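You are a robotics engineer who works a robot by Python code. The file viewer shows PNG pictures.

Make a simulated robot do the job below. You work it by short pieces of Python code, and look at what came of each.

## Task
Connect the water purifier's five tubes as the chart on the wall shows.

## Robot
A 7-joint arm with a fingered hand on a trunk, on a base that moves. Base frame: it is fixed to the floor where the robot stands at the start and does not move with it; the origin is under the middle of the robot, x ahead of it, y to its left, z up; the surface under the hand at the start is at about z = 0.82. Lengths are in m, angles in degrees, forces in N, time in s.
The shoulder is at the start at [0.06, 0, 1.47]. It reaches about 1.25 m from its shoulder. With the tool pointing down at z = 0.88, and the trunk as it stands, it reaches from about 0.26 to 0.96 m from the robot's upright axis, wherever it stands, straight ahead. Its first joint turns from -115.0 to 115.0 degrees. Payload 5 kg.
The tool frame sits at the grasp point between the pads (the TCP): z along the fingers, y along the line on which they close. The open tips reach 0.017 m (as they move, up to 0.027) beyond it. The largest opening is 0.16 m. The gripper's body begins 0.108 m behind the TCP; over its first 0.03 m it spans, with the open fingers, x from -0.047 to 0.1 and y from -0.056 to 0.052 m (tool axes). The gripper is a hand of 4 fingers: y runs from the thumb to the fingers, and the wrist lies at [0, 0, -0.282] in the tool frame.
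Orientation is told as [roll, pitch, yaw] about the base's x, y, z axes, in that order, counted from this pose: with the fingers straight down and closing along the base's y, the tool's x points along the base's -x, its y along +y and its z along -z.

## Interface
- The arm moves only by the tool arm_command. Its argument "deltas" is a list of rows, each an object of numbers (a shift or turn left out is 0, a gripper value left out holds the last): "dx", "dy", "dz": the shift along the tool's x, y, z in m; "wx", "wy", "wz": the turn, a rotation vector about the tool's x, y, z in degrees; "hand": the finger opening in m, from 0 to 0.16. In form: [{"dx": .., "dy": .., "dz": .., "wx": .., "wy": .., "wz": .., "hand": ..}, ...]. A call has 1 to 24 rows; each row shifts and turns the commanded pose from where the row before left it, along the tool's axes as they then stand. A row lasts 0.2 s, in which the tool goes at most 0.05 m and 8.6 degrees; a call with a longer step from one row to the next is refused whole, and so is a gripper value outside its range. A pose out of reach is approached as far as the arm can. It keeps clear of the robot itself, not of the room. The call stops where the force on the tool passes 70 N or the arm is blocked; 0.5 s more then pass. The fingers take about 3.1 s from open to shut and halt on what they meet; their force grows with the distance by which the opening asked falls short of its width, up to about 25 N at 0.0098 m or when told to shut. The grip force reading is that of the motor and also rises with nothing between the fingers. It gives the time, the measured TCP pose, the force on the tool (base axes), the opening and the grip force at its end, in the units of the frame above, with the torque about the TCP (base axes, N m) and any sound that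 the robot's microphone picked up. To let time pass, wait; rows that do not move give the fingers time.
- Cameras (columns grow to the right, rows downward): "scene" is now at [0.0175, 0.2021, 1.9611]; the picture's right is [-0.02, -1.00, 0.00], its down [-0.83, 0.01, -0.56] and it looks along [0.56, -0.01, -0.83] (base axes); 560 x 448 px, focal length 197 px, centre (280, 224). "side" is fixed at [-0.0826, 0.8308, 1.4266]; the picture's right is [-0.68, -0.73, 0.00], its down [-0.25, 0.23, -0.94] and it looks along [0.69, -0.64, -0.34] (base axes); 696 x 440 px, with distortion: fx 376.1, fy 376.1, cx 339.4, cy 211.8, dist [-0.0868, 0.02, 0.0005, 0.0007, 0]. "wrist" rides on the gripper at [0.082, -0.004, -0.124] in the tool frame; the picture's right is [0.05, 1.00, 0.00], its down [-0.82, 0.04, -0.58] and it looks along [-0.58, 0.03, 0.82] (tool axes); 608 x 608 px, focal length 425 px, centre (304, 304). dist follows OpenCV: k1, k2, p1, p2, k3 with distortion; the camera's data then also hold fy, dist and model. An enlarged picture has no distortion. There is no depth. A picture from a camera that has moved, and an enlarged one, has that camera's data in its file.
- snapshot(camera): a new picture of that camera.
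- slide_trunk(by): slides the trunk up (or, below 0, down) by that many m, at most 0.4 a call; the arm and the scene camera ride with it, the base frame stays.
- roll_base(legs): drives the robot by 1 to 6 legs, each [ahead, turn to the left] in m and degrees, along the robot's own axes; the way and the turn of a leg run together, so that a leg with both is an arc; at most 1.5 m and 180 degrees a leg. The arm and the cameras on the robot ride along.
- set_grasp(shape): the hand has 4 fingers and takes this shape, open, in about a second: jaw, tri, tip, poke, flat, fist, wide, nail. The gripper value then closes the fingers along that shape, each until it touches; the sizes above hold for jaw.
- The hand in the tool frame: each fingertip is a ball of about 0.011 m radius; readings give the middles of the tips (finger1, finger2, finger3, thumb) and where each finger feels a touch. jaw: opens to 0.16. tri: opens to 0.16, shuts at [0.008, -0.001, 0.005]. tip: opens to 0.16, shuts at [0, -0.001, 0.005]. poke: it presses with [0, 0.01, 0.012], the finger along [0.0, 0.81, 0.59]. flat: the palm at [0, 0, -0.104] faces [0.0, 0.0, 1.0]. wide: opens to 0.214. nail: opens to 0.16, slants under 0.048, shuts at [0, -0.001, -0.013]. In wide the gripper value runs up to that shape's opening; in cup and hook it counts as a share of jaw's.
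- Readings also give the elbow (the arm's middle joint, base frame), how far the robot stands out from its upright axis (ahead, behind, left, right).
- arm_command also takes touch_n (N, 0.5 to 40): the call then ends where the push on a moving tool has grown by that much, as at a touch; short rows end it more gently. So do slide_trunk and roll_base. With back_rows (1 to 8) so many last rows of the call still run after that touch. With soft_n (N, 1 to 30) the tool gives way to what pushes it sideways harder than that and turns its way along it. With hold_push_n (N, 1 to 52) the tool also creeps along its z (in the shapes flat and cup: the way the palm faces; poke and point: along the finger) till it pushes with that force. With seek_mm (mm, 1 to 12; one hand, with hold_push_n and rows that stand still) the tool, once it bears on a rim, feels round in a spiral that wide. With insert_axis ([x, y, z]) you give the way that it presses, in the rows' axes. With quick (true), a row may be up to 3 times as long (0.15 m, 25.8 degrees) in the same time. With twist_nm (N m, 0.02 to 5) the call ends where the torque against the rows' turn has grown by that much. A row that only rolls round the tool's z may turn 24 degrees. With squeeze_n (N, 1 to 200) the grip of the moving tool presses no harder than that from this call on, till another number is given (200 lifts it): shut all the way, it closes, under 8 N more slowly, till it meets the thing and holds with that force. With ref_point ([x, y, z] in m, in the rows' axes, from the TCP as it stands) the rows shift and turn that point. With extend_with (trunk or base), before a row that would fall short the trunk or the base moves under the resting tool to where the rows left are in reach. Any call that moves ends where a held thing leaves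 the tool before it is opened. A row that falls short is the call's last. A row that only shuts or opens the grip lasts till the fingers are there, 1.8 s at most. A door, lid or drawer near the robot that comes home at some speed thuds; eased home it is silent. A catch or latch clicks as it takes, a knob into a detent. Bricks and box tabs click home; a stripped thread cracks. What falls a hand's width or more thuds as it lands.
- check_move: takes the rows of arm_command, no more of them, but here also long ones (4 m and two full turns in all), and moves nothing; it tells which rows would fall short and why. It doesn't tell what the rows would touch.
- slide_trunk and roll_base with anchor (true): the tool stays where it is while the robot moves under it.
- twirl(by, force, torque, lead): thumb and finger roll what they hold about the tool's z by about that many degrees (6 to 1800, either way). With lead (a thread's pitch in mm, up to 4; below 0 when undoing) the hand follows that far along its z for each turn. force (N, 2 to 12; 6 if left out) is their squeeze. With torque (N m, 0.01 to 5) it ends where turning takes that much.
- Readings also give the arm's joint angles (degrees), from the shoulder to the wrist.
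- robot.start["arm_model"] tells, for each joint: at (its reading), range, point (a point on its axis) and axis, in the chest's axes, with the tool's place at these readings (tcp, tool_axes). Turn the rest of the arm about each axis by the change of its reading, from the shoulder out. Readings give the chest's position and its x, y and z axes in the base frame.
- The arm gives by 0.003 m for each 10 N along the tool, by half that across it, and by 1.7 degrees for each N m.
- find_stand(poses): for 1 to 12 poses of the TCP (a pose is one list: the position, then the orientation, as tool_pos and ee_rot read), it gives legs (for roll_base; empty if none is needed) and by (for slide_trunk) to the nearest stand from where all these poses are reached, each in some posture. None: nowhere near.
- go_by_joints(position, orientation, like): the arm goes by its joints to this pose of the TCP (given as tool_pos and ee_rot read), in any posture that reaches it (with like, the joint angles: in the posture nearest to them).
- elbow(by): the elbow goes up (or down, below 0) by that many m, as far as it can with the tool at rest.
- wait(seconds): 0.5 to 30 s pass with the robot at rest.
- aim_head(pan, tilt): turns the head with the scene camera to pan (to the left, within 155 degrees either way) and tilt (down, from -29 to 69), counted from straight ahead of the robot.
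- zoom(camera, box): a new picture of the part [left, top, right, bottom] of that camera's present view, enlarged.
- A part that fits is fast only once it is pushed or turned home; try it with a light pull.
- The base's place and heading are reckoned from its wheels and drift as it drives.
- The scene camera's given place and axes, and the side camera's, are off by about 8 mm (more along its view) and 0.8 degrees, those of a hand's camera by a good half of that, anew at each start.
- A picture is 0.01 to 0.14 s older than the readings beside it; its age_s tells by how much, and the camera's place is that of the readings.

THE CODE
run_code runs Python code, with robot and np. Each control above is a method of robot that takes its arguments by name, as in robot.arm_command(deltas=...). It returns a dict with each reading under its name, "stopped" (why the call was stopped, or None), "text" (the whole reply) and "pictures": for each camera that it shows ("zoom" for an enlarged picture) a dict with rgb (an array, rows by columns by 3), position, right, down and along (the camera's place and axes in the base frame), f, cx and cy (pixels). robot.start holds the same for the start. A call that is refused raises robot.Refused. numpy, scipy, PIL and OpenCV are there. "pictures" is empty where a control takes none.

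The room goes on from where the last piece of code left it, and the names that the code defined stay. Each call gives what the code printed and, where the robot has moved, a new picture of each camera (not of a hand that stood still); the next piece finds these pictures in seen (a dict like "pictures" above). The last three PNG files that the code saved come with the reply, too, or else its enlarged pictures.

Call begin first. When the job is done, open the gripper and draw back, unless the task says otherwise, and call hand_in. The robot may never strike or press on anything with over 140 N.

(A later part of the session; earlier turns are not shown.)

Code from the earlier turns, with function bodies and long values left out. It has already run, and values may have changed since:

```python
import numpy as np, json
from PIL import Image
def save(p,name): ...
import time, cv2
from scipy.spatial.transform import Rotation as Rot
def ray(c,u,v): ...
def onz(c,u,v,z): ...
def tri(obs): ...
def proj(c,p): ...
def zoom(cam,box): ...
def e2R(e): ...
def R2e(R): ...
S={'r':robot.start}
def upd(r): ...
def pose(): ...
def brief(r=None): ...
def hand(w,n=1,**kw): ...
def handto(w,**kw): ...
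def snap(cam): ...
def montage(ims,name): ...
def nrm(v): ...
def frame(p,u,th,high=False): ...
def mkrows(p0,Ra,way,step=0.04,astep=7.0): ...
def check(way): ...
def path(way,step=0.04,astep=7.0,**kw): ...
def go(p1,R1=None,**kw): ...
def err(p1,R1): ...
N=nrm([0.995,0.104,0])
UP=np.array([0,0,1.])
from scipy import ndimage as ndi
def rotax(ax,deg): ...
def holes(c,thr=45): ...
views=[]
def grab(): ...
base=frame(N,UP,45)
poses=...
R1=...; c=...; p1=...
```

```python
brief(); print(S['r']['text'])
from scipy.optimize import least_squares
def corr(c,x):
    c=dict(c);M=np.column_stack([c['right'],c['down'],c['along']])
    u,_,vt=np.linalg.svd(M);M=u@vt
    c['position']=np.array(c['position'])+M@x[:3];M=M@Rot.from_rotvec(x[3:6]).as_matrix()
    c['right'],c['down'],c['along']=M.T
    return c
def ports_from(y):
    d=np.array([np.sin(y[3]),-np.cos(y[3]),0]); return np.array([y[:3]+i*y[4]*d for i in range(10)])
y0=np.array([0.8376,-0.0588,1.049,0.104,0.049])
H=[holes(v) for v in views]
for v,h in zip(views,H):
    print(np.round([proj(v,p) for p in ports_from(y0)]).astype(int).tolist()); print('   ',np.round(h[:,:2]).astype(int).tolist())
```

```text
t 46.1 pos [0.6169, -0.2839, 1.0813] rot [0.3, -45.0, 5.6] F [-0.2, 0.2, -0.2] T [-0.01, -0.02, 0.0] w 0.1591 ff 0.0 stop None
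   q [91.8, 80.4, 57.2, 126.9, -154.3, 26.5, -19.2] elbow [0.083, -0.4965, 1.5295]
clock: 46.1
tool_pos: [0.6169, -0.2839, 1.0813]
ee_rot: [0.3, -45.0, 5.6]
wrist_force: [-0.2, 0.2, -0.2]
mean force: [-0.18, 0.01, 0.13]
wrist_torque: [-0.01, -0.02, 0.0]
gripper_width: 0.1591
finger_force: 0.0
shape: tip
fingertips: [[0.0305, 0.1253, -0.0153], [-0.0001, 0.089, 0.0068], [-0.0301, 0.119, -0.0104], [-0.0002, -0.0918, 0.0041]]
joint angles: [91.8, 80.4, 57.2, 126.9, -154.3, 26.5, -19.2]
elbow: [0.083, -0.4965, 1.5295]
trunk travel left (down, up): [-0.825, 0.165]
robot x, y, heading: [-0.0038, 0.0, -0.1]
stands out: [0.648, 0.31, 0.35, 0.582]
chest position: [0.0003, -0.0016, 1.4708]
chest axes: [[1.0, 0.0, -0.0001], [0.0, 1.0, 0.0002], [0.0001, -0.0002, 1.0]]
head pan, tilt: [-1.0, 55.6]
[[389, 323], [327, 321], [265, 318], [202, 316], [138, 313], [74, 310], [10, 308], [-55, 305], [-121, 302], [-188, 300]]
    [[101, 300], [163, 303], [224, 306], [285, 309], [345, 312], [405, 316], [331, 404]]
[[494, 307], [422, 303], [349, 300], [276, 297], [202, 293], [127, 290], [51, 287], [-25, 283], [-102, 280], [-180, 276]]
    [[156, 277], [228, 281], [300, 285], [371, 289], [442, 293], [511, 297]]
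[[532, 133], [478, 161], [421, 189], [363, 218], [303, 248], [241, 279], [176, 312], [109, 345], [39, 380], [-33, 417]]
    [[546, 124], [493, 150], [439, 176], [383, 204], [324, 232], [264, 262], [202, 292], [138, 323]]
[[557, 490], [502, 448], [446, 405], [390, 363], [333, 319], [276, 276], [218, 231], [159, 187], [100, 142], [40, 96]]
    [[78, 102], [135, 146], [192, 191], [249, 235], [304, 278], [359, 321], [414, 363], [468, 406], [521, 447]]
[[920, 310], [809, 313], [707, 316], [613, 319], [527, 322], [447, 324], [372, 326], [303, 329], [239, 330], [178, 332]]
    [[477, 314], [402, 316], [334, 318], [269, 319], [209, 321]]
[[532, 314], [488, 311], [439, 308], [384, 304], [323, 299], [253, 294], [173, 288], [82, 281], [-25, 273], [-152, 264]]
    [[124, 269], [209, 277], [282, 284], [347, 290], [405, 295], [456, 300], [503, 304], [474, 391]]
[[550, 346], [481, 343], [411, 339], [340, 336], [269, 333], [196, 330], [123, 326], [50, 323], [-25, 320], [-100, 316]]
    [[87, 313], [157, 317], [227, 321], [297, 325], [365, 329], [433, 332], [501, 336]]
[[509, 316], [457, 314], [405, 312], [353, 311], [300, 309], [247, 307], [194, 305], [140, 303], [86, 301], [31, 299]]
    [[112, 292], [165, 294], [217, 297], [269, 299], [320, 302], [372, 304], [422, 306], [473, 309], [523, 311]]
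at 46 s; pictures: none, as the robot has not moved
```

```python
obs=[]
for k,(v,h) in enumerate(zip(views,H)):
    P=np.array([proj(v,p) for p in ports_from(y0+np.array([0.0,0.012,-0.006,0,0]))])
    for b in h:
        if b[2]>300: continue
        d=np.linalg.norm(P-b[:2],axis=1);i=d.argmin()
        obs.append((k,i,b[0],b[1],b[3]))
print([(o[0],int(o[1])) for o in obs])
def res(z):
    P=ports_from(z[:5]);cs=[corr(v,z[5:11]) for v in views]
    r=np.concatenate([proj(cs[k],P[i])-[u,v] for k,i,u,v,_ in obs])
    return np.r_[r,z[5:8]/0.005*0.5,z[8:11]/0.009*0.5]
s=least_squares(res,np.r_[y0,np.zeros(6)],x_scale=0.01);print(s.x,np.sqrt(np.mean(s.fun[:-6]**2)))
print(np.sqrt(np.diag(np.linalg.inv(s.jac.T@s.jac)))*0.7)
rr=s.fun[:-6].reshape(-1,2)
for k in range(len(views)): print(k,rr[[o[0]==k for o in obs]].mean(0),rr[[o[0]==k for o in obs]].std(0))
PORT=ports_from(s.x[:5]);CW=s.x[5:11];print(PORT)
print('hole r',np.mean([o[4]*((PORT[o[1]]-views[o[0]]['position'])@views[o[0]]['along'])/425.3 for o in obs]))
```

```text
[(0, 5), (0, 4), (0, 3), (0, 2), (0, 1), (0, 0), (1, 5), (1, 4), (1, 3), (1, 2), (1, 1), (1, 0), (2, 0), (2, 1), (2, 2), (2, 3), (2, 4), (2, 5), (2, 6), (2, 7), (3, 9), (3, 8), (3, 7), (3, 6), (3, 5), (3, 4), (3, 3), (3, 2), (3, 1), (4, 5), (4, 6), (4, 7), (4, 8), (4, 9), (5, 7), (5, 6), (5, 5), (5, 4), (5, 3), (5, 2), (5, 1), (6, 7), (6, 6), (6, 5), (6, 4), (6, 3), (6, 2), (6, 1), (7, 8), (7, 7), (7, 6), (7, 5), (7, 4), (7, 3), (7, 2), (7, 1), (7, 0)]
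[ 0.838  -0.052   1.045   0.1021  0.0477 -0.0049  0.0043 -0.0002  0.0025 -0.0046 -0.0093] 0.6175126295514807
[0.0004 0.0004 0.0002 0.0017 0.0001 0.0005 0.0006 0.0004 0.0017 0.0017 0.0007]
0 [0.0496 0.2286] [0.0963 0.0112]
1 [1.1277 1.2241] [0.3495 0.0345]
2 [-0.0305 -0.5593] [0.1094 0.1818]
3 [ 0.1516 -0.2889] [0.4008 0.1959]
4 [0.1026 0.3683] [0.2595 0.0427]
5 [ 0.1236 -0.1027] [0.1136 0.2385]
6 [-1.4796 -0.3191] [0.1428 0.0729]
7 [ 0.1044 -0.0561] [0.4175 0.223 ]
[[ 0.838  -0.052   1.045 ]
 [ 0.8428 -0.0994  1.045 ]
 [ 0.8477 -0.1469  1.045 ]
 [ 0.8526 -0.1944  1.045 ]
 [ 0.8574 -0.2419  1.045 ]
 [ 0.8623 -0.2894  1.045 ]
 [ 0.8671 -0.3369  1.045 ]
 [ 0.872  -0.3843  1.045 ]
 [ 0.8769 -0.4318  1.045 ]
 [ 0.8817 -0.4793  1.045 ]]
hole r 0.003776797285811813
at 46 s; pictures: none, as the robot has not moved
```

```python
AM=robot.start['arm_model']
q0=np.array(AM['at']);QR=np.array(AM['range']);PT=np.array(AM['point']);AX=np.array([nrm(a) for a in AM['axis']])
TA=np.array(AM['tool_axes']).T; u_,_,vt_=np.linalg.svd(TA);TA=u_@vt_
def fk(q,chest=None,allpts=False):
    if chest is None: chest=np.array(S['r']['chest position']); CA=np.array(S['r']['chest axes']).T
    else: CA=np.eye(3)
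    R=np.eye(3);t=np.zeros(3);pts=[]
    for i in range(7):
        pts.append(R@PT[i]+t)
        Ri=Rot.from_rotvec(AX[i]*np.radians(q[i]-q0[i])).as_matrix()
        t=t+R@(PT[i]-Ri@PT[i]);R=R@Ri
    p=CA@(R@np.array(AM['tcp'])+t)+chest
    if allpts: return p,CA@R@TA,np.array(pts)@CA.T+chest
    return p,CA@R@TA
p,R,pts=fk(S['r']['joint angles'],allpts=True);print(p,R2e(R),pts)
def ik(p,R,qi,w=0.002,chest=None):
    def f(q):
        a,B=fk(q,chest)
        return np.r_[(a-p)*100,Rot.from_matrix(B@R.T).as_rotvec()*30,(q-qi)*w]
    s=least_squares(f,np.clip(qi,QR[:,0]+1,QR[:,1]-1),bounds=(QR[:,0],QR[:,1]))
    return s.x,np.linalg.norm(s.fun[:6])
sc=snap('scene');sd=snap('side')
print('corner',tri([(sc,407,204),(sd,407,206)]))
print('table front right',tri([(sc,424,272),(sd,513,234)]))
print('sill end',tri([(sc,449,262),(sd,526,184)]))
print('corner wrist',onz(corr(views[4],CW),152,140,0.82))
montage([zoom('scene',[400,200,560,400])['rgb'],zoom('side',[440,100,696,300])['rgb']],'a.png')
```

```text
[ 0.6165 -0.2843  1.0805] [  0.4705 -44.9689   5.6327] [[ 0.0602 -0.0018  1.3709]
 [ 0.0602 -0.0018  1.4709]
 [ 0.0555 -0.1495  1.4958]
 [ 0.0808 -0.4989  1.5308]
 [ 0.203  -0.4624  1.445 ]
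 [ 0.4186 -0.3062  1.2798]
 [ 0.4678 -0.3008  1.2303]]
corner (array([ 1.0877, -0.8396,  0.7291]), array([0.0464, 0.0464]))
table front right (array([ 0.4491, -0.6728,  0.8164]), array([0.0154, 0.0154]))
sill end (array([ 0.4183, -0.6454,  1.0436]), array([0.018, 0.018]))
corner wrist [ 0.9364 -0.591   0.82  ]
at 46 s; pictures: a.png
```

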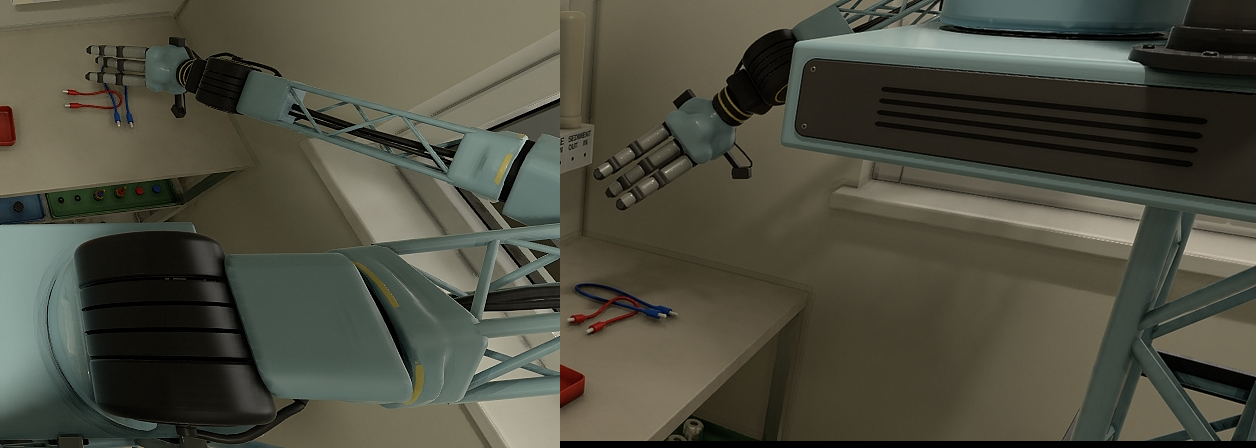

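```python
r=go([0.56,-0.22,1.10],frame(N,UP,20)); brief()
r=upd(robot.elbow(by=0.3)); brief()
R1=frame(N,UP,-10);p1=np.array([0.60,-0.26,0.93])
check([(p1,R1)])
r=go(p1,R1); brief()
c=grab()
```

```text
t 47.8 pos [0.5607, -0.2178, 1.0995] rot [-0.2, -19.9, 6.2] F [1.1, 0.1, -0.3] T [0.01, 0.0, -0.03] w 0.1591 ff 0.1 stop None
   q [70.6, 55.8, 47.1, 131.2, -115.8, 24.8, -25.2] elbow [0.2333, -0.3934, 1.7275]
t 49.5 pos [0.5608, -0.2171, 1.0989] rot [-0.1, -19.9, 6.2] F [-0.2, -0.2, 0.3] T [0.01, 0.02, 0.04] w 0.1591 ff 0.2 stop None
   q [52.7, 45.1, 26.3, 131.2, -149.4, 10.0, 16.9] elbow [0.3054, -0.2911, 1.7951]
every row is in reach
fingertips at the last pose, as now bent (base frame): [[0.56, -0.139, 0.95], [0.59, -0.171, 0.923], [0.619, -0.139, 0.935], [0.609, -0.352, 0.926]]
t 52.3 pos [0.5996, -0.259, 0.9301] rot [0.0, 10.1, 5.8] F [-0.4, -0.2, 0.4] T [-0.05, 0.0, -0.01] w 0.1591 ff 0.1 stop None
   q [4.3, 69.1, -24.5, 98.6, -139.5, -30.5, 30.7] elbow [0.5375, -0.0521, 1.611]
at 53 s; pictures: scene, wrist, side
```

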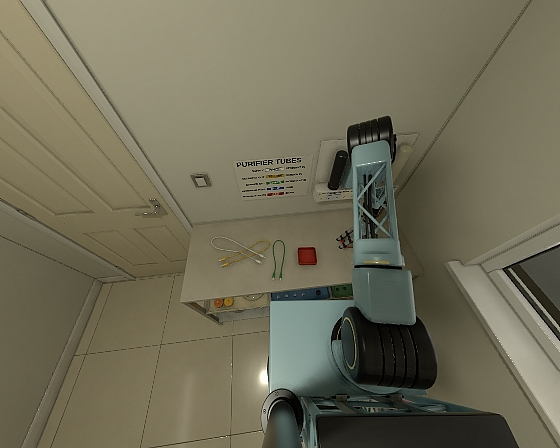

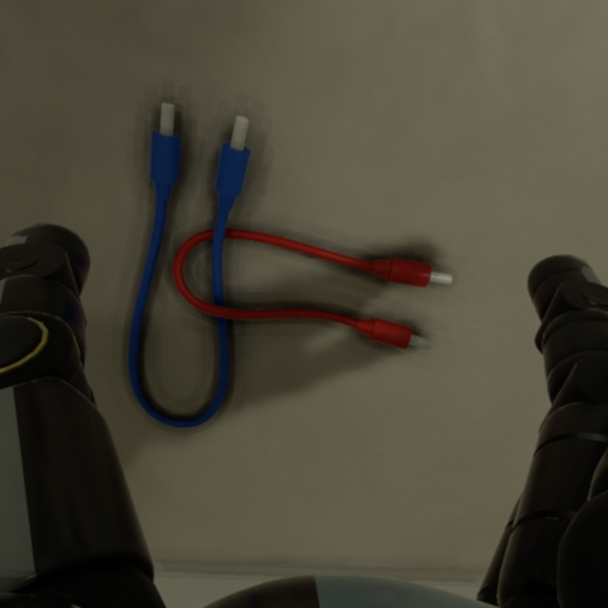

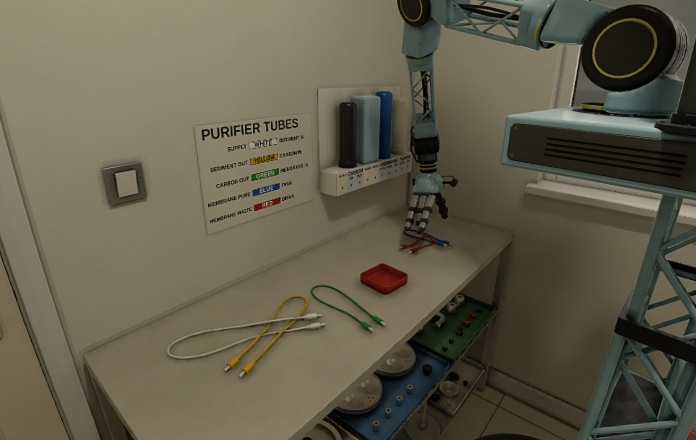

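```python
def wz(box): return corr(zoom('wrist',box),CW)
def wzp(p,half=60):
    c=corr(snap('wrist'),CW);u,v=proj(c,p)
    u=np.clip(u,half,608-half);v=np.clip(v,half,608-half)
    return wz([u-half,v-half,u+half,v+half])
def enh(im,g=1.8): return np.clip(np.asarray(im).astype(float)*g,0,255).astype(np.uint8)
A1=wz([340,230,480,370]); A2=wz([120,85,270,235])
r=go([0.56,-0.2,0.89],frame(N,UP,15)); brief(); c=grab()
B1=wzp([0.63,-0.2,0.828],70)
montage([enh(A1['rgb']),enh(A2['rgb'])],'a.png');montage([enh(B1['rgb'])],'b.png')
```

```text
t 54.8 pos [0.5606, -0.2015, 0.8915] rot [0.2, -15.0, 5.9] F [0.6, 0.1, 0.6] T [-0.01, 0.01, -0.02] w 0.1591 ff 0.2 stop None
   q [52.2, 72.7, 26.5, 118.5, -144.2, 23.2, 3.4] elbow [0.3749, -0.3726, 1.5828]
at 55 s; pictures: scene, wrist, side, a.png, b.png
```

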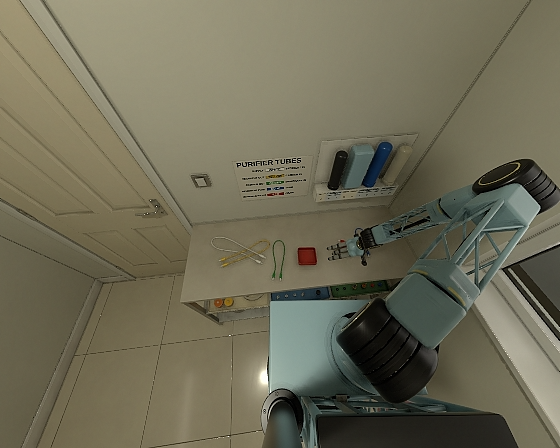

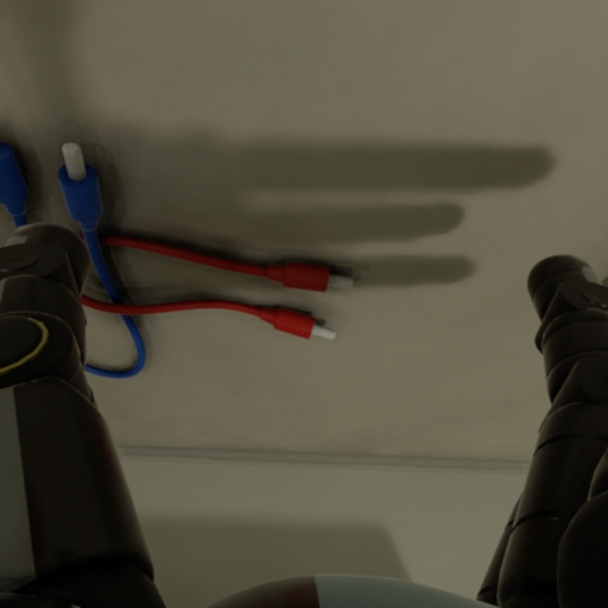

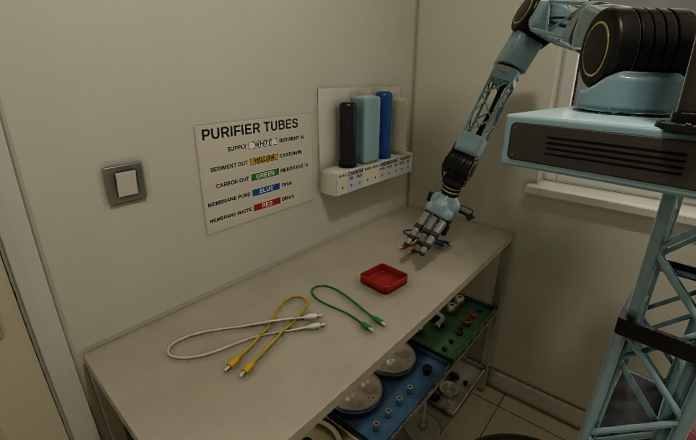

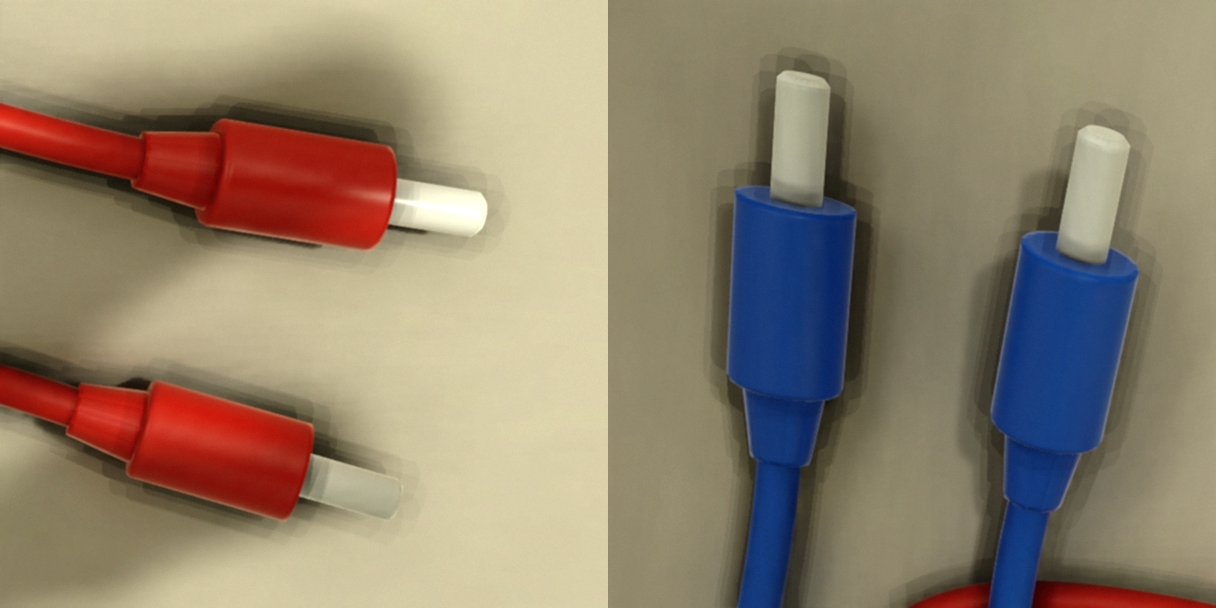

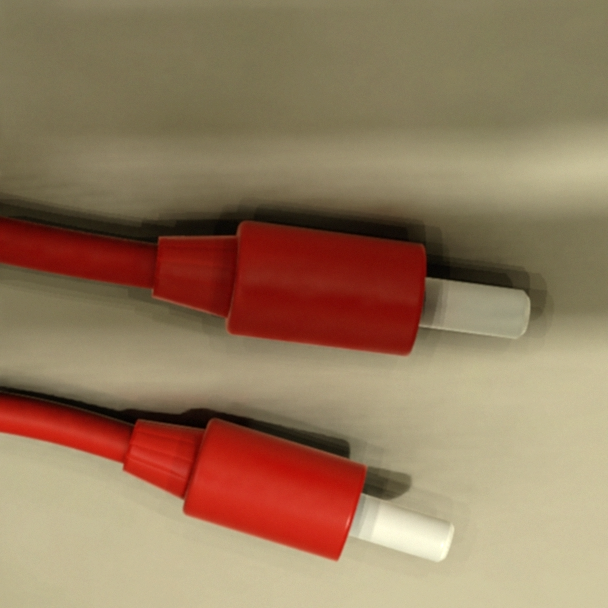

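```python
for n,a,b in [('tipA',(483,214),(528,314)),('frontA',(384,198),(419,299)),('rearA',(211,172),(234,277)),('coneA',(139,156),(156,266)),
              ('tipB',(396,497),(450,542)),('frontB',(300,471),(352,512)),('rearB',(141,429),(198,465)),('coneB',(74,407),(130,444))]:
    print(n,tri([(A1,*a),(B1,*b)]))
d=(np.array([0.61,-0.19,0.828])-B1['position'])@B1['along'];print(d,B1['f'],d/B1['f']*np.array([113,49,44,186,110]))
print('blue',[onz(A2,u-608,v,0.828) for u,v in [(803,78),(795,205),(786,385),(1104,133),(1080,257),(1047,435)]])
```

```text
tipA (array([ 0.6259, -0.1715,  0.8285]), array([0.0005, 0.0005]))
frontA (array([ 0.6257, -0.1859,  0.8285]), array([0.0004, 0.0004]))
rearA (array([ 0.6258, -0.2103,  0.8284]), array([0.0006, 0.0006]))
coneA (array([ 0.625 , -0.2205,  0.8288]), array([0.0008, 0.0008]))
tipB (array([ 0.6686, -0.1731,  0.835 ]), array([0.0008, 0.0008]))
frontB (array([ 0.6678, -0.1874,  0.8323]), array([0.0004, 0.0004]))
rearB (array([ 0.6673, -0.2105,  0.8272]), array([0.0006, 0.0006]))
coneB (array([ 0.6659, -0.2207,  0.8258]), array([0.0006, 0.0006]))
0.22749474743567988 1847.1 [0.0139 0.006  0.0054 0.0229 0.0135]
blue [array([ 0.5558, -0.3433,  0.828 ]), array([ 0.571, -0.344,  0.828]), array([ 0.594 , -0.3447,  0.828 ]), array([ 0.5562, -0.3053,  0.828 ]), array([ 0.5716, -0.307 ,  0.828 ]), array([ 0.5951, -0.3094,  0.828 ])]
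at 55 s; pictures: none, as the robot has not moved
```

```python
PIN=np.array([0.0,-0.0005,0.005])   # pinch point in tool frame
def tcp_for(pt,R): return np.array(pt)-R@PIN
def draw(c,pts,rad=None,g=1.6,col=(0,255,0)):
    im=np.ascontiguousarray(enh(c['rgb'],g))
    for i,p in enumerate(pts):
        u,v=proj(c,p); cv2.drawMarker(im,(int(round(u-.5)),int(round(v-.5))),col,cv2.MARKER_CROSS,9,1)
        if rad is not None and rad[i]>0:
            rr=rad[i]*c['f']/((np.array(p)-c['position'])@c['along']); cv2.circle(im,(int(round(u-.5)),int(round(v-.5))),int(round(rr)),col,1,cv2.LINE_AA)
    return im
pB=nrm([0.035,1,0]); gp=np.array([0.6675,-0.205,0.8285])
Rg=rotax(pB,0)@frame(pB,UP,38)
print(Rg)
p1=tcp_for(gp+[0,0,0.06],Rg)
check([(p1+[0,0,0.04],Rg),(p1,Rg)])
r=handto(0.026)
r=path([(p1+[0,0,0.04],Rg),(p1,Rg)]); brief(); print(err(p1,Rg))
upd(robot.wait(seconds=0.5))
p,R=pose(); ft=np.array(S['r']['fingertips']); print(ft)
z=wz([200,160,420,380])
montage([draw(z,[p+R@ft[1],p+R@ft[3],p+R@PIN,gp],[0.011,0.013,0,0.007])],'a.png')
```

```text
[[-0.0276 -0.9994  0.0215]
 [-0.7875  0.035   0.6153]
 [-0.6157  0.     -0.788 ]]
every row is in reach
fingertips at the last pose, as now bent (base frame): [[0.542, -0.235, 0.885], [0.578, -0.199, 0.886], [0.55, -0.185, 0.918], [0.76, -0.207, 0.888]]
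t 62.0 pos [0.6675, -0.2062, 0.8912] rot [0.1, -37.8, 88.0] F [-0.9, -0.6, -0.3] T [-0.04, -0.03, 0.0] w 0.0265 ff 0.1 stop None
   q [33.9, 78.7, 2.4, 79.3, -141.0, -50.9, -63.8] elbow [0.4749, -0.2742, 1.5233]
(array([-0.6074, -1.8589,  1.2401]), array([ 0.1971, -0.0858, -0.066 ]))
[[ 0.0305  0.1253 -0.0153]
 [-0.0006  0.0236  0.0058]
 [-0.0296  0.1249 -0.015 ]
 [ 0.0002 -0.0263  0.0039]]
at 62 s; pictures: scene, wrist, side, a.png
```

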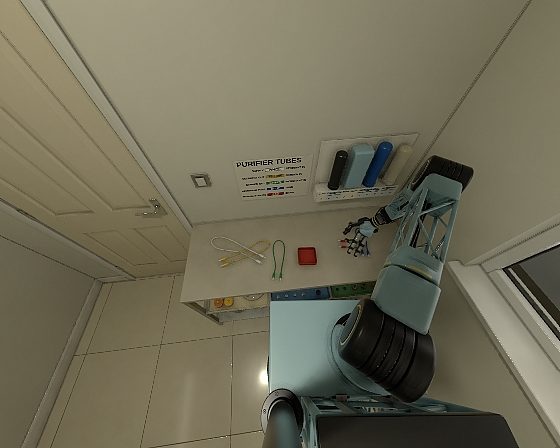

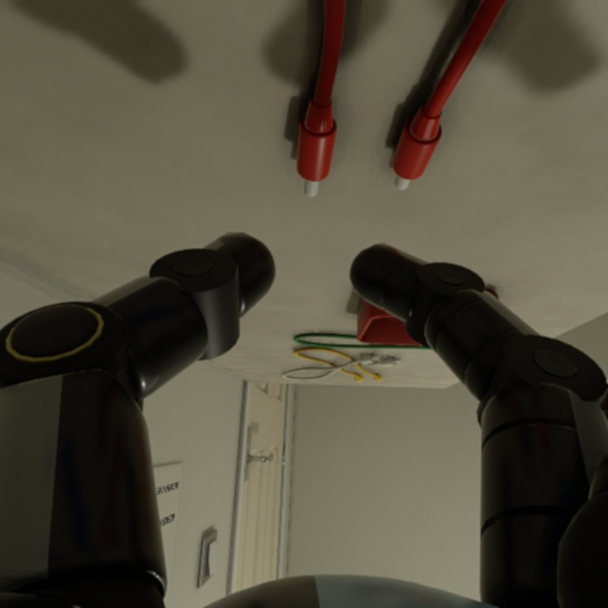

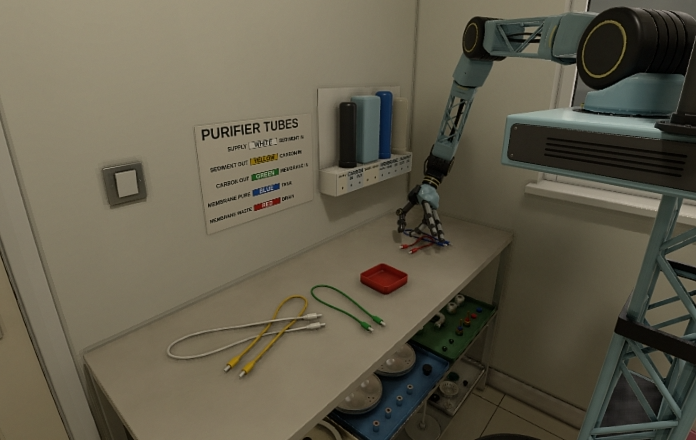

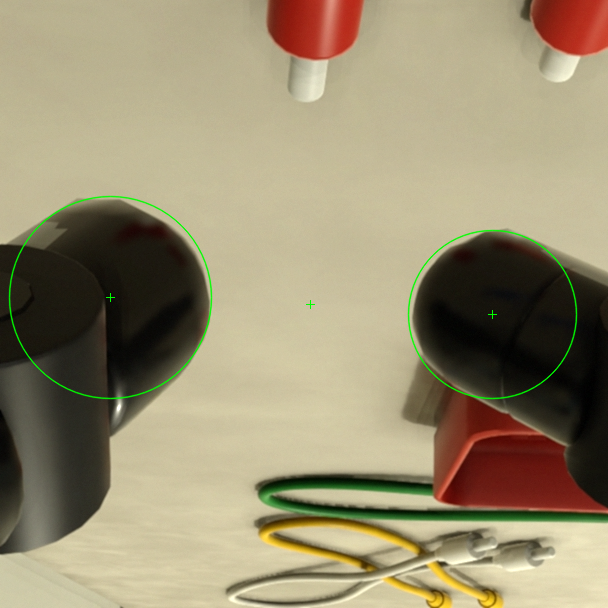

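```python
def settle(p1,R1,n=2,tol=0.5):
    for i in range(n):
        e,a=err(p1,R1)
        if np.linalg.norm(e)<tol and np.linalg.norm(a)<0.4: break
        go(p1,R1)
    return err(p1,R1)
Rg=rotax(pB,2)@frame(pB,UP,38)
p1=tcp_for([0.6675,-0.2045,0.845],Rg)
go(p1,Rg); print(settle(p1,Rg))
z0=wz([200,160,420,380])
r=go(p1+[0,0,-0.016],Rg,step=0.002,touch_n=2.5); print(r['text'])
p,R=pose(); ft=np.array(S['r']['fingertips']); print([p+R@f for f in ft])
z=wz([200,160,420,380])
montage([enh(z0['rgb']),draw(z,[p+R@ft[1],p+R@ft[3],p+R@PIN,gp],[0.011,0.013,0,0.007])],'a.png')
```

```text
(array([ 0.1304, -0.0638,  1.3551]), array([ 0.274 ,  0.0127, -0.0435]))
STOPPED stopped in row 6: the force on the tool changed by as much as was asked; the commanded pose now lies on the row's line, as far along as the tool got
clock: 66.8
tool_pos: [0.6674, -0.2068, 0.841]
ee_rot: [2.4, -38.3, 85.9]
wrist_force: [1.4, -0.5, 1.5]
wrist_torque: [0.02, -0.04, -0.01]
gripper_width: 0.0265
finger_force: 0.1
shape: tip
fingertips: [[0.0305, 0.1253, -0.0153], [-0.0006, 0.0236, 0.0058], [-0.0296, 0.1249, -0.015], [0.0002, -0.0263, 0.0039]]
touch: [-, -, -, [0.0083, -0.0292, 0.0193]]
joint angles: [32.9, 84.8, 1.1, 72.9, -140.4, -52.6, -62.4]
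elbow: [0.4808, -0.2675, 1.4716]
joints allow a turn about the tool's z of: [240.0, -120.0]
trunk travel left (down, up): [-0.824, 0.166]
robot x, y, heading: [-0.0038, 0.0, -0.1]
stands out: [0.747, 0.31, 0.35, 0.446]
chest position: [-0.0004, -0.0014, 1.4684]
chest axes: [[1.0, 0.0, 0.0], [0.0, 1.0, 0.0001], [0.0, -0.0001, 1.0]]
head pan, tilt: [-1.0, 55.6]
stopped in row 6: the force on the tool changed by as much as was asked; the commanded pose now lies on the row's line, as far along as the tool got
[array([ 0.5405, -0.2345,  0.8382]), array([ 0.6439, -0.2017,  0.8376]), array([ 0.5443, -0.1873,  0.8752]), array([ 0.6937, -0.2057,  0.837 ])]
at 67 s; pictures: scene, wrist, side, a.png
```

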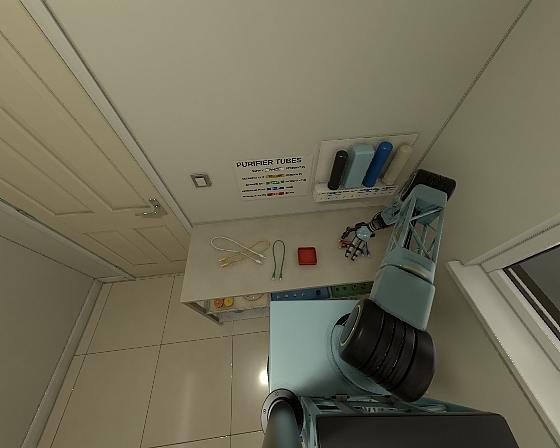

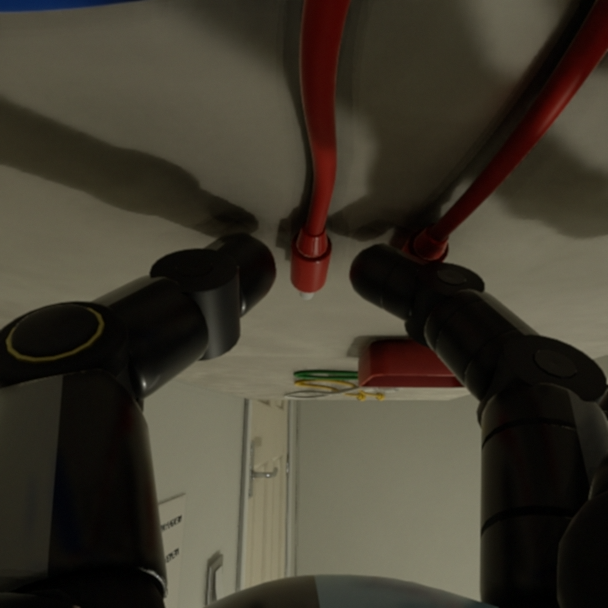

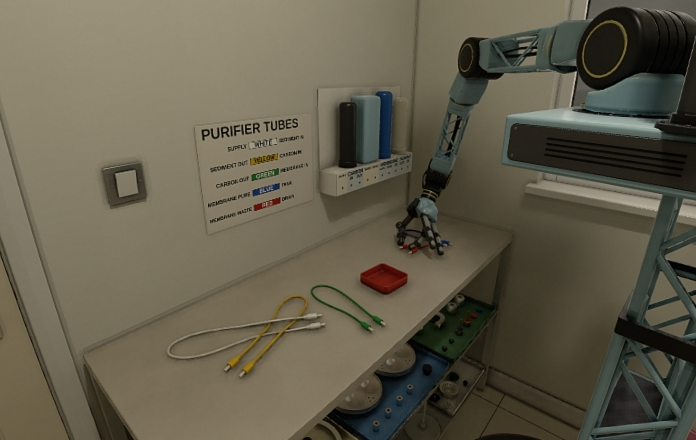

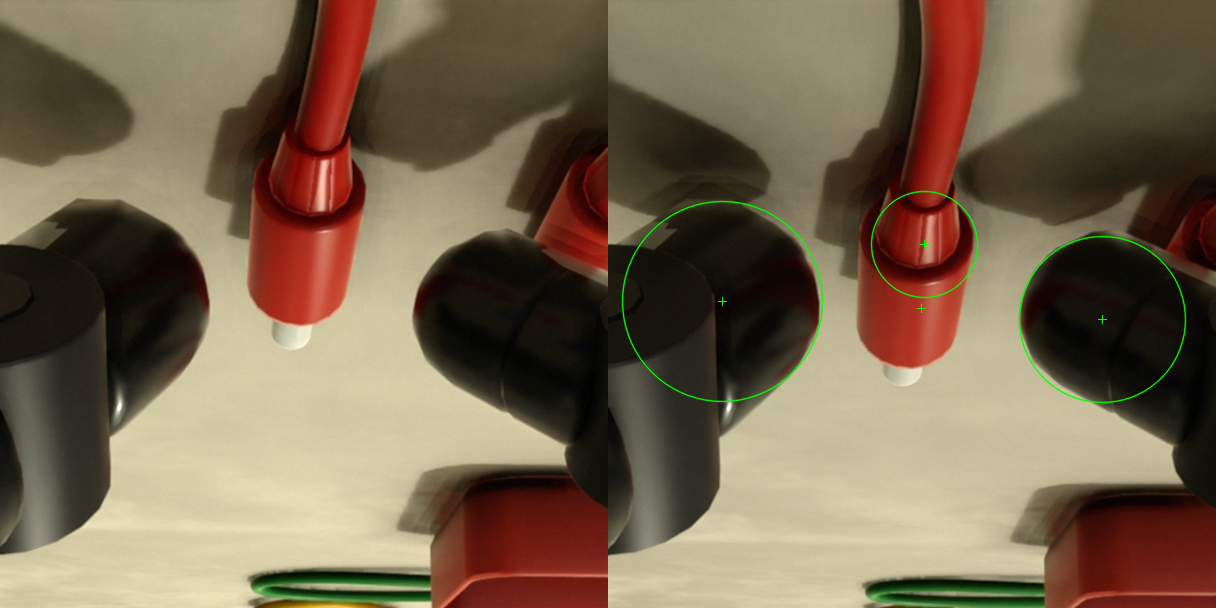

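```python
def tips():
    r=S['r']; print('w',r['gripper_width'],'ff',r['finger_force'],'F',r['wrist_force'],'tips',r['fingertips'][1],r['fingertips'][3],'touch',r.get('touch'),'stop',r['stopped'], r.get('sound'))
r=hand(0.0,squeeze_n=10); tips()
r=hand(0.0); tips()
z0=wz([230,190,390,350])
montage([enh(z0['rgb'])],'a.png')
```

```text
w 0.0063 ff 5.4 F [0.8, 0.5, 5.7] tips [0.0006, 0.0108, 0.0065] [0.0003, -0.0149, 0.0026] touch [None, [0.0031, 0.004, 0.0084], None, [0.0045, -0.0067, 0.0101]] stop None None
w 0.0063 ff 4.5 F [0.5, 0.3, 4.5] tips [0.0006, 0.0108, 0.0065] [0.0003, -0.0149, 0.0026] touch [[0.0362, 0.1098, 0.0046], [0.0033, 0.0039, 0.0088], None, [0.0039, -0.007, 0.0095]] stop None None
at 69 s; pictures: scene, wrist, side, a.png
```

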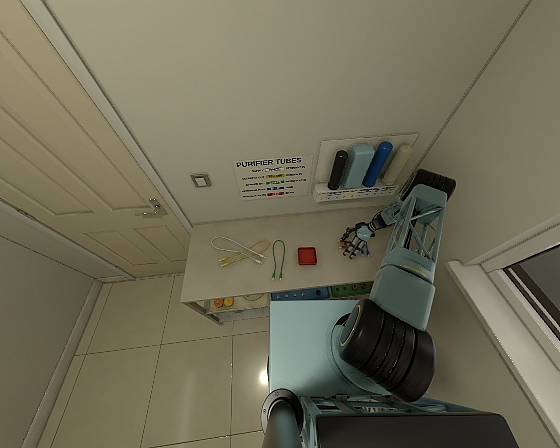

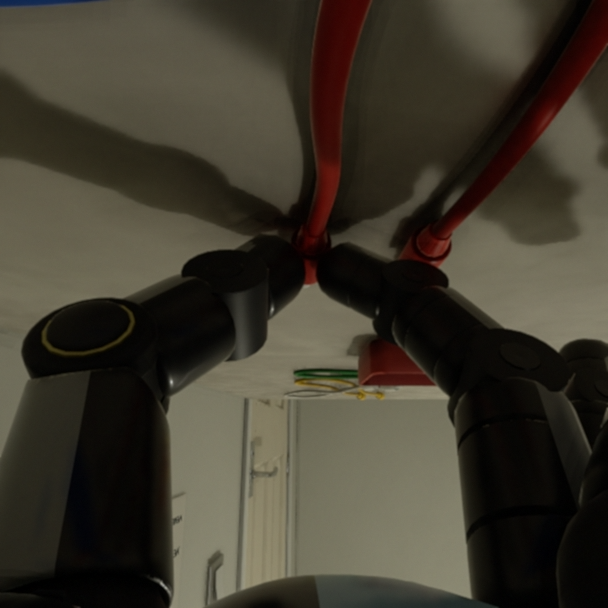

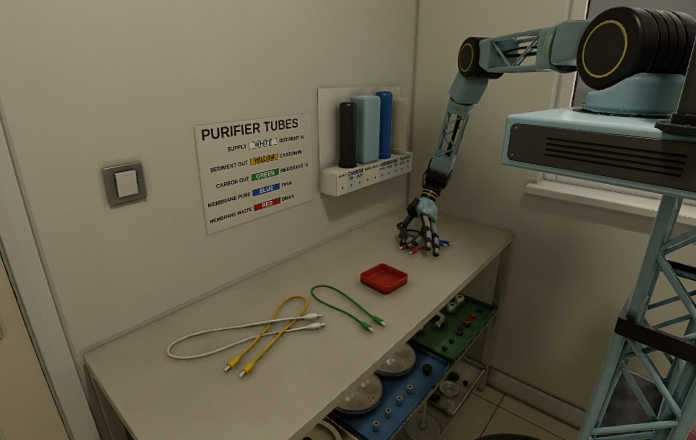

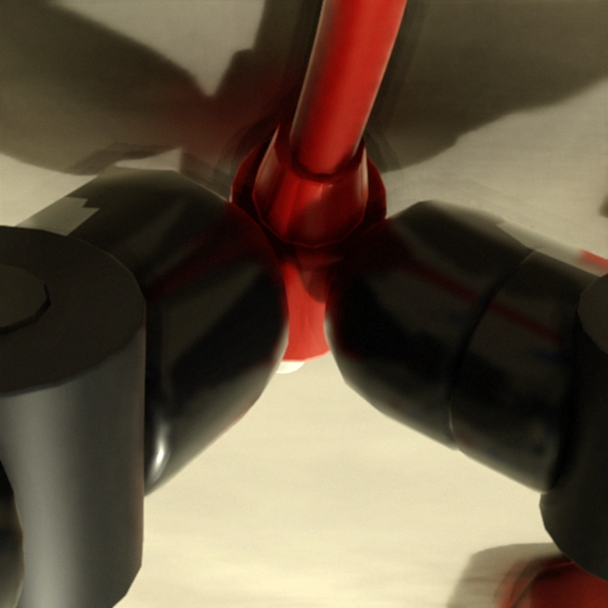

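```python
r=hand(0.03); tips()
r=upd(robot.arm_command(deltas=[{'hand':w} for w in np.linspace(0.035,0.10,12)])); tips()
p,R=pose()
r=go(p+[0,0,0.06],R)
Rn=frame(pB,UP,0)
r=go([0.66,-0.205,0.93],Rn); brief()
r=upd(robot.set_grasp(shape='nail')); r=handto(0.026); tips()
```

```text
w 0.0312 ff 0.0 F [-0.4, 0.4, 0.0] tips [-0.0004, 0.0255, 0.0062] [0.001, -0.0268, 0.0048] touch None stop None None
w 0.0962 ff 0.0 F [-0.2, 0.5, -0.5] tips [-0.0002, 0.0599, 0.0055] [-0.0004, -0.0628, 0.0036] touch None stop None None
t 79.6 pos [0.6602, -0.2051, 0.9318] rot [0.1, -0.1, 88.2] F [-0.4, 0.5, 0.5] T [0.04, -0.05, 0.0] w 0.0964 ff 0.0 stop None
   q [8.0, 65.8, -13.7, 99.8, -139.7, -19.5, -50.6] elbow [0.5238, -0.0752, 1.6397]
w 0.0266 ff 0.2 F [0.8, -0.3, 0.5] tips [0.0, 0.0221, -0.0122] [0.0004, -0.026, -0.0141] touch None stop None None
at 84 s; pictures: scene, wrist, side
```

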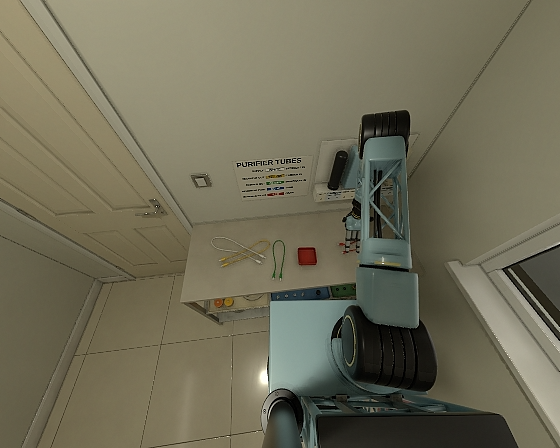

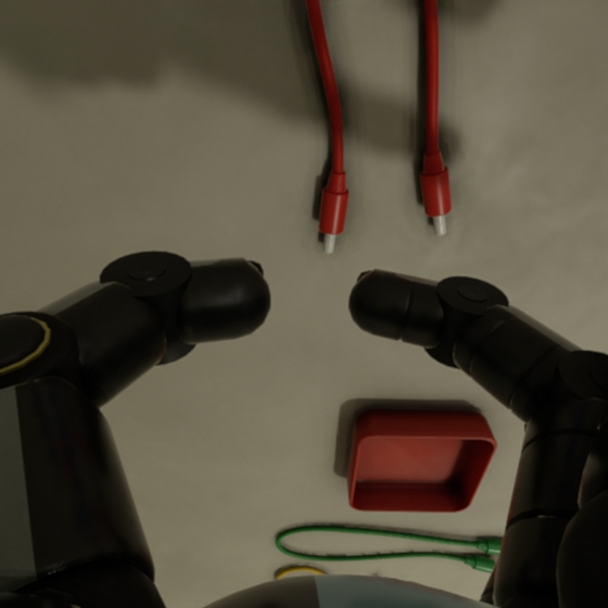

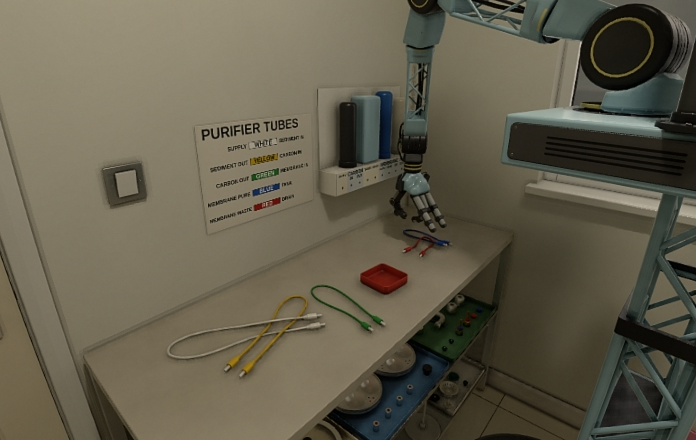

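```python
def projn(c,P):
    q=np.asarray(P)-c['position'];z=q@c['along']
    return np.stack([c['cx']+c['f']*(q@c['right'])/z,c['cy']+c['f']*(q@c['down'])/z],-1)
def circ(Cn,d,r,n=48):
    a=np.cross(d,[0.13,0.21,0.97]);
    if np.linalg.norm(a)<0.2: a=np.cross(d,[1,0,0])
    a=nrm(a);b=np.cross(d,a);t=np.linspace(0,2*np.pi,n,endpoint=False)
    return Cn+r*(np.outer(np.cos(t),a)+np.outer(np.sin(t),b))
PARTS=[(0.0,0.003,0.014,0.003),(-0.024,0.007,0,0.007),(-0.034,0.0037,-0.024,0.0052)]
def drawplug(im,c,F,d,col=(0,255,0)):
    for s0,r0,s1,r1 in PARTS:
        A=projn(c,circ(F+s0*d,d,r0));B=projn(c,circ(F+s1*d,d,r1))
        h=cv2.convexHull(np.vstack([A,B]).astype(np.float32))[:,0]
        for P in (h,): cv2.polylines(im,[np.round((P-.5)*16).astype(np.int32)],True,col,1,cv2.LINE_AA,4)
    return im
def ov(c,plugs=(),g=1.7):
    im=np.ascontiguousarray(enh(c['rgb'],g))
    for F,d in plugs: drawplug(im,c,np.array(F),nrm(d))
    return im
TZ=0.8205
c=corr(snap('wrist'),CW)
z1=wz([280,150,470,340])
print(onz(c,333,228,0.831),onz(c,336,192,0.8275),onz(c,438,211,0.8275),onz(c,434,172,0.8275))
montage([ov(z1,[([0.6678,-0.1874,0.8323],[0.02,1,0.2])]),enh(wz([220,230,400,410])['rgb'],3.5)],'a.png')
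```

```text
[ 0.6491 -0.1778  0.831 ] [ 0.6486 -0.1979  0.8275] [ 0.5895 -0.1883  0.8275] [ 0.5963 -0.2105  0.8275]
at 84 s; pictures: a.png
```

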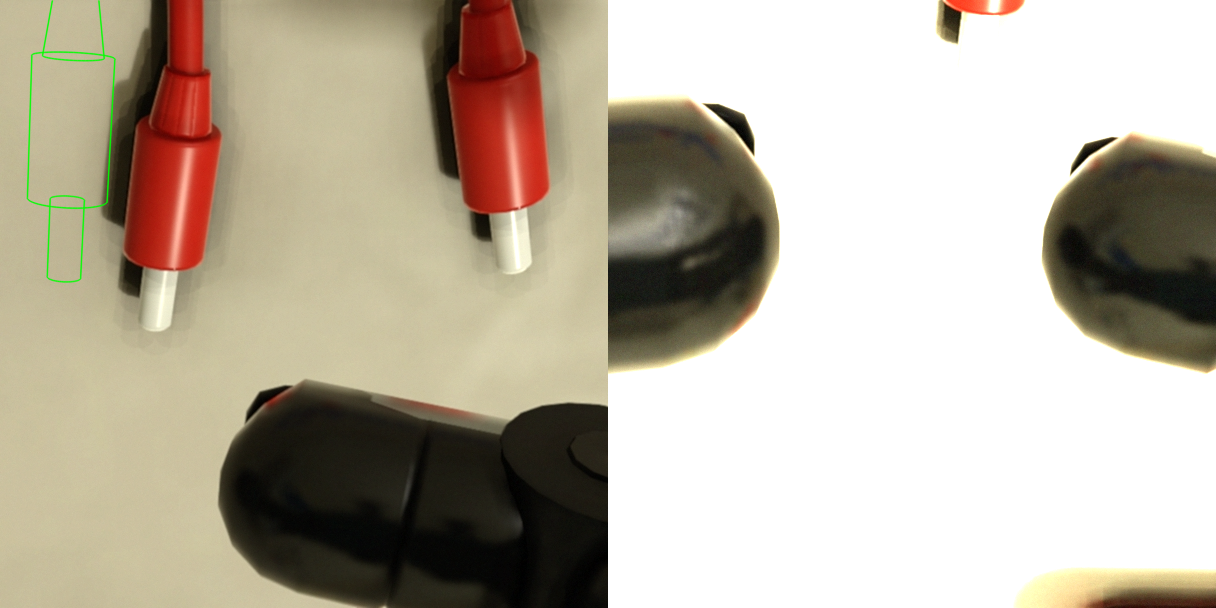

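```python
def tool_cam(c,pR=None):
    p,R=pR or pose();d=dict(c);d['position']=R.T@(c['position']-p)
    for k in('right','down','along'): d[k]=R.T@c[k]
    return d
ct=tool_cam(c)
def onx(c,u,v,x):
    o,d=ray(c,u,v);return o+d*(x-o[0])/d[0]
for n,u,v in [('fDIP',470,293),('tDIP',146,273),('fPIP',590,372),('tPIP',5,340)]:
    print(n,onx(ct,u,v,0.011),onx(ct,u,v,0.014))
print('tip shape'); 
for n,u,v in [('fDIP',430,274),('tDIP',208,270),('fPIP',535,358),('tPIP',70,330)]:
    print(n,onx(ct,u,v,0.011),onx(ct,u,v,0.014))
def colmask(rgb,col):
    a=np.asarray(rgb).astype(float);r,g,b=a[...,0],a[...,1],a[...,2];s=r+g+b+12
    if col=='red': return np.clip(((r-g)/s-0.12)/0.25,0,1)*np.clip((r-12)/12,0,1)
    if col=='blue': return np.clip(((b-r)/s-0.02)/0.25,0,1)*np.clip((b-12)/12,0,1)
    if col=='green': return np.clip(((g-r)/s-0.04)/0.2,0,1)*np.clip((g-12)/12,0,1)
    if col=='yellow': return np.clip(((r-b)/s-0.15)/0.2,0,1)*np.clip((r-20)/20,0,1)
def sil(c,F,d):
    # silhouette sample points (with outward normals) of stem, body, cone that are not hidden by the other parts
    hs=[]
    for s0,r0,s1,r1 in PARTS:
        A=projn(c,circ(F+s0*d,d,r0));B=projn(c,circ(F+s1*d,d,r1))
        hs.append(cv2.convexHull(np.vstack([A,B]).astype(np.float32))[:,0])
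    out=[]
    for k,h in enumerate(hs):
        cen=h.mean(0);P=np.vstack([h,h[:1]]);seg=np.diff(P,axis=0);ln=np.linalg.norm(seg,axis=1);cum=np.r_[0,np.cumsum(ln)]
        for t in np.arange(2,cum[-1],6.0):
            i=min(np.searchsorted(cum,t)-1,len(ln)-1)
            q=P[i]+seg[i]*(t-cum[i])/ln[i];n=np.array([seg[i][1],-seg[i][0]])/ln[i]
            if n@(q-cen)<0:n=-n
            if any(cv2.pointPolygonTest(hs[j],(float(q[0]),float(q[1])),True)>-3 for j in range(3) if j!=k): continue
            out.append((k,q,n))
    return out,hs
def sdist(h,Q):
    P=np.vstack([h,h[:1]]).astype(float);seg=np.diff(P,axis=0);ln=np.linalg.norm(seg,axis=1);ok=ln>1e-6
    n=np.c_[seg[ok,1],-seg[ok,0]]/ln[ok,None];A=P[:-1][ok]
    n*=np.sign(np.sum(n*(A-h.mean(0)),1))[:,None]
    return np.max(Q@n.T-np.sum(n*A,1),axis=1)
def hulls(c,F,d):
    return [cv2.convexHull(np.vstack([projn(c,circ(F+s0*d,d,r0)),projn(c,circ(F+s1*d,d,r1))]).astype(np.float32))[:,0] for s0,r0,s1,r1 in PARTS]
def edgepts(c,F,d,col,W):
    rgb=cv2.GaussianBlur(np.asarray(c['rgb']).astype(np.float32),(0,0),1.2);g=rgb.mean(2)
    m=colmask(rgb,col) if col!='white' else None
    pts,hs=sil(c,F,d);E=[];t=np.arange(-W,W+.1,1.0);Hh,Ww=g.shape
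    for k,q,n in pts:
        if k==2 and np.linalg.norm(q-proj(c,F-0.034*d))<1.1*0.0037*c['f']/((F-c['position'])@c['along']): continue
        xy=q+np.outer(t,n)-.5
        if xy.min()<1 or xy[:,0].max()>Ww-2 or xy[:,1].max()>Hh-2: continue
        gp_=ndi.map_coordinates(g,[xy[:,1],xy[:,0]],order=1)
        if k==0 or col=='white':
            dv=-np.gradient(gp_); sc=np.abs(dv) if col=='white' else np.maximum(dv,-0.5*dv); thr=1.5
        else:
            dv=-np.gradient(ndi.map_coordinates(m,[xy[:,1],xy[:,0]],order=1)); sc=dv; thr=0.08
        i=np.argmax(sc*(1-0.4*(t/W)**2))
        if sc[i]<thr or i in(0,len(t)-1): continue
        if gp_[min(i+5,len(t)-1)]<c.get('dark',0): continue
        o=0.5*(sc[i-1]-sc[i+1])/(sc[i-1]-2*sc[i]+sc[i+1]-1e-9)
        E.append((k,q+(t[i]+np.clip(o,-1,1))*n))
    return E
def fitplug(cams,F,d,col,prior=None,Ws=(14,8,5,4),verbose=True):
    F=np.array(F,float);d=nrm(d)
    for W in Ws:
        Es=[edgepts(c,F,d,col,W) for c in cams]
        a=nrm(np.cross(d,[0.1,0.2,1]));b=np.cross(d,a)
        def un(x): return F+x[:3]*1e-3,nrm(d+(a*x[3]+b*x[4])*0.03)
        def f(x):
            F1,d1=un(x);r=[]
            for c,E in zip(cams,Es):
                hs=hulls(c,F1,d1)
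                for k in range(3):
                    Q=np.array([e[1] for e in E if e[0]==k])
                    if len(Q): r.append(sdist(hs[k],Q)*(0.3 if k==2 else 1))
            r.append(x*0.1)
            if prior: r.append(np.atleast_1d(prior(F1,d1)))
            return np.concatenate(r)
        s=least_squares(f,np.zeros(5),loss='soft_l1',f_scale=1.0,diff_step=None,jac=lambda x:np.array([(f(x+e*0.05)-f(x-e*0.05))/0.1 for e in np.eye(5)]).T,max_nfev=15)
        F,d=un(s.x)
    if verbose: print('fit',F,d,'n',[len(E) for E in Es],'med',np.median(np.abs(s.fun)).round(2))
    S['Es']=Es
    return F,d
def ovfit(cams,F,d,g=1.7):
    ims=[]
    for c,E in zip(cams,S['Es']):
        im=ov(c,[(F,d)],g)
        for k,q in E: cv2.circle(im,(int(q[0]),int(q[1])),1,(255,0,255),-1)
        ims.append(im)
    return ims
def ontable(F,d,w=3000): 
    return w*(min(F[2],(F-0.024*d)[2])-(TZ+0.007))
z1=wz([290,160,385,255])
F,d=fitplug([z1],[0.6491,-0.1778,0.831],[0.02,1,0.15],'red',prior=ontable,Ws=(25,14,8,5))
montage(ovfit([z1],F,d),'a.png')
```

```text
fDIP [ 0.011   0.043  -0.0207] [ 0.014   0.0407 -0.0254]
tDIP [ 0.011  -0.0526 -0.0191] [ 0.014  -0.0506 -0.0239]
fPIP [ 0.011   0.0616 -0.0526] [ 0.014   0.0584 -0.0559]
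tPIP [ 0.011  -0.0748 -0.0513] [ 0.014  -0.0718 -0.0546]
tip shape
fDIP [ 0.011   0.0334 -0.0108] [ 0.014   0.0315 -0.016 ]
tDIP [ 0.011  -0.0352 -0.0156] [ 0.014  -0.034  -0.0205]
fPIP [ 0.011   0.0502 -0.0485] [ 0.014   0.0476 -0.052 ]
tPIP [ 0.011  -0.0621 -0.0466] [ 0.014  -0.0598 -0.0501]
fit [ 0.6503 -0.1788  0.8333] [ 0.0352  0.9789 -0.2012] n [175] med 0.43
at 84 s; pictures: a.png
```

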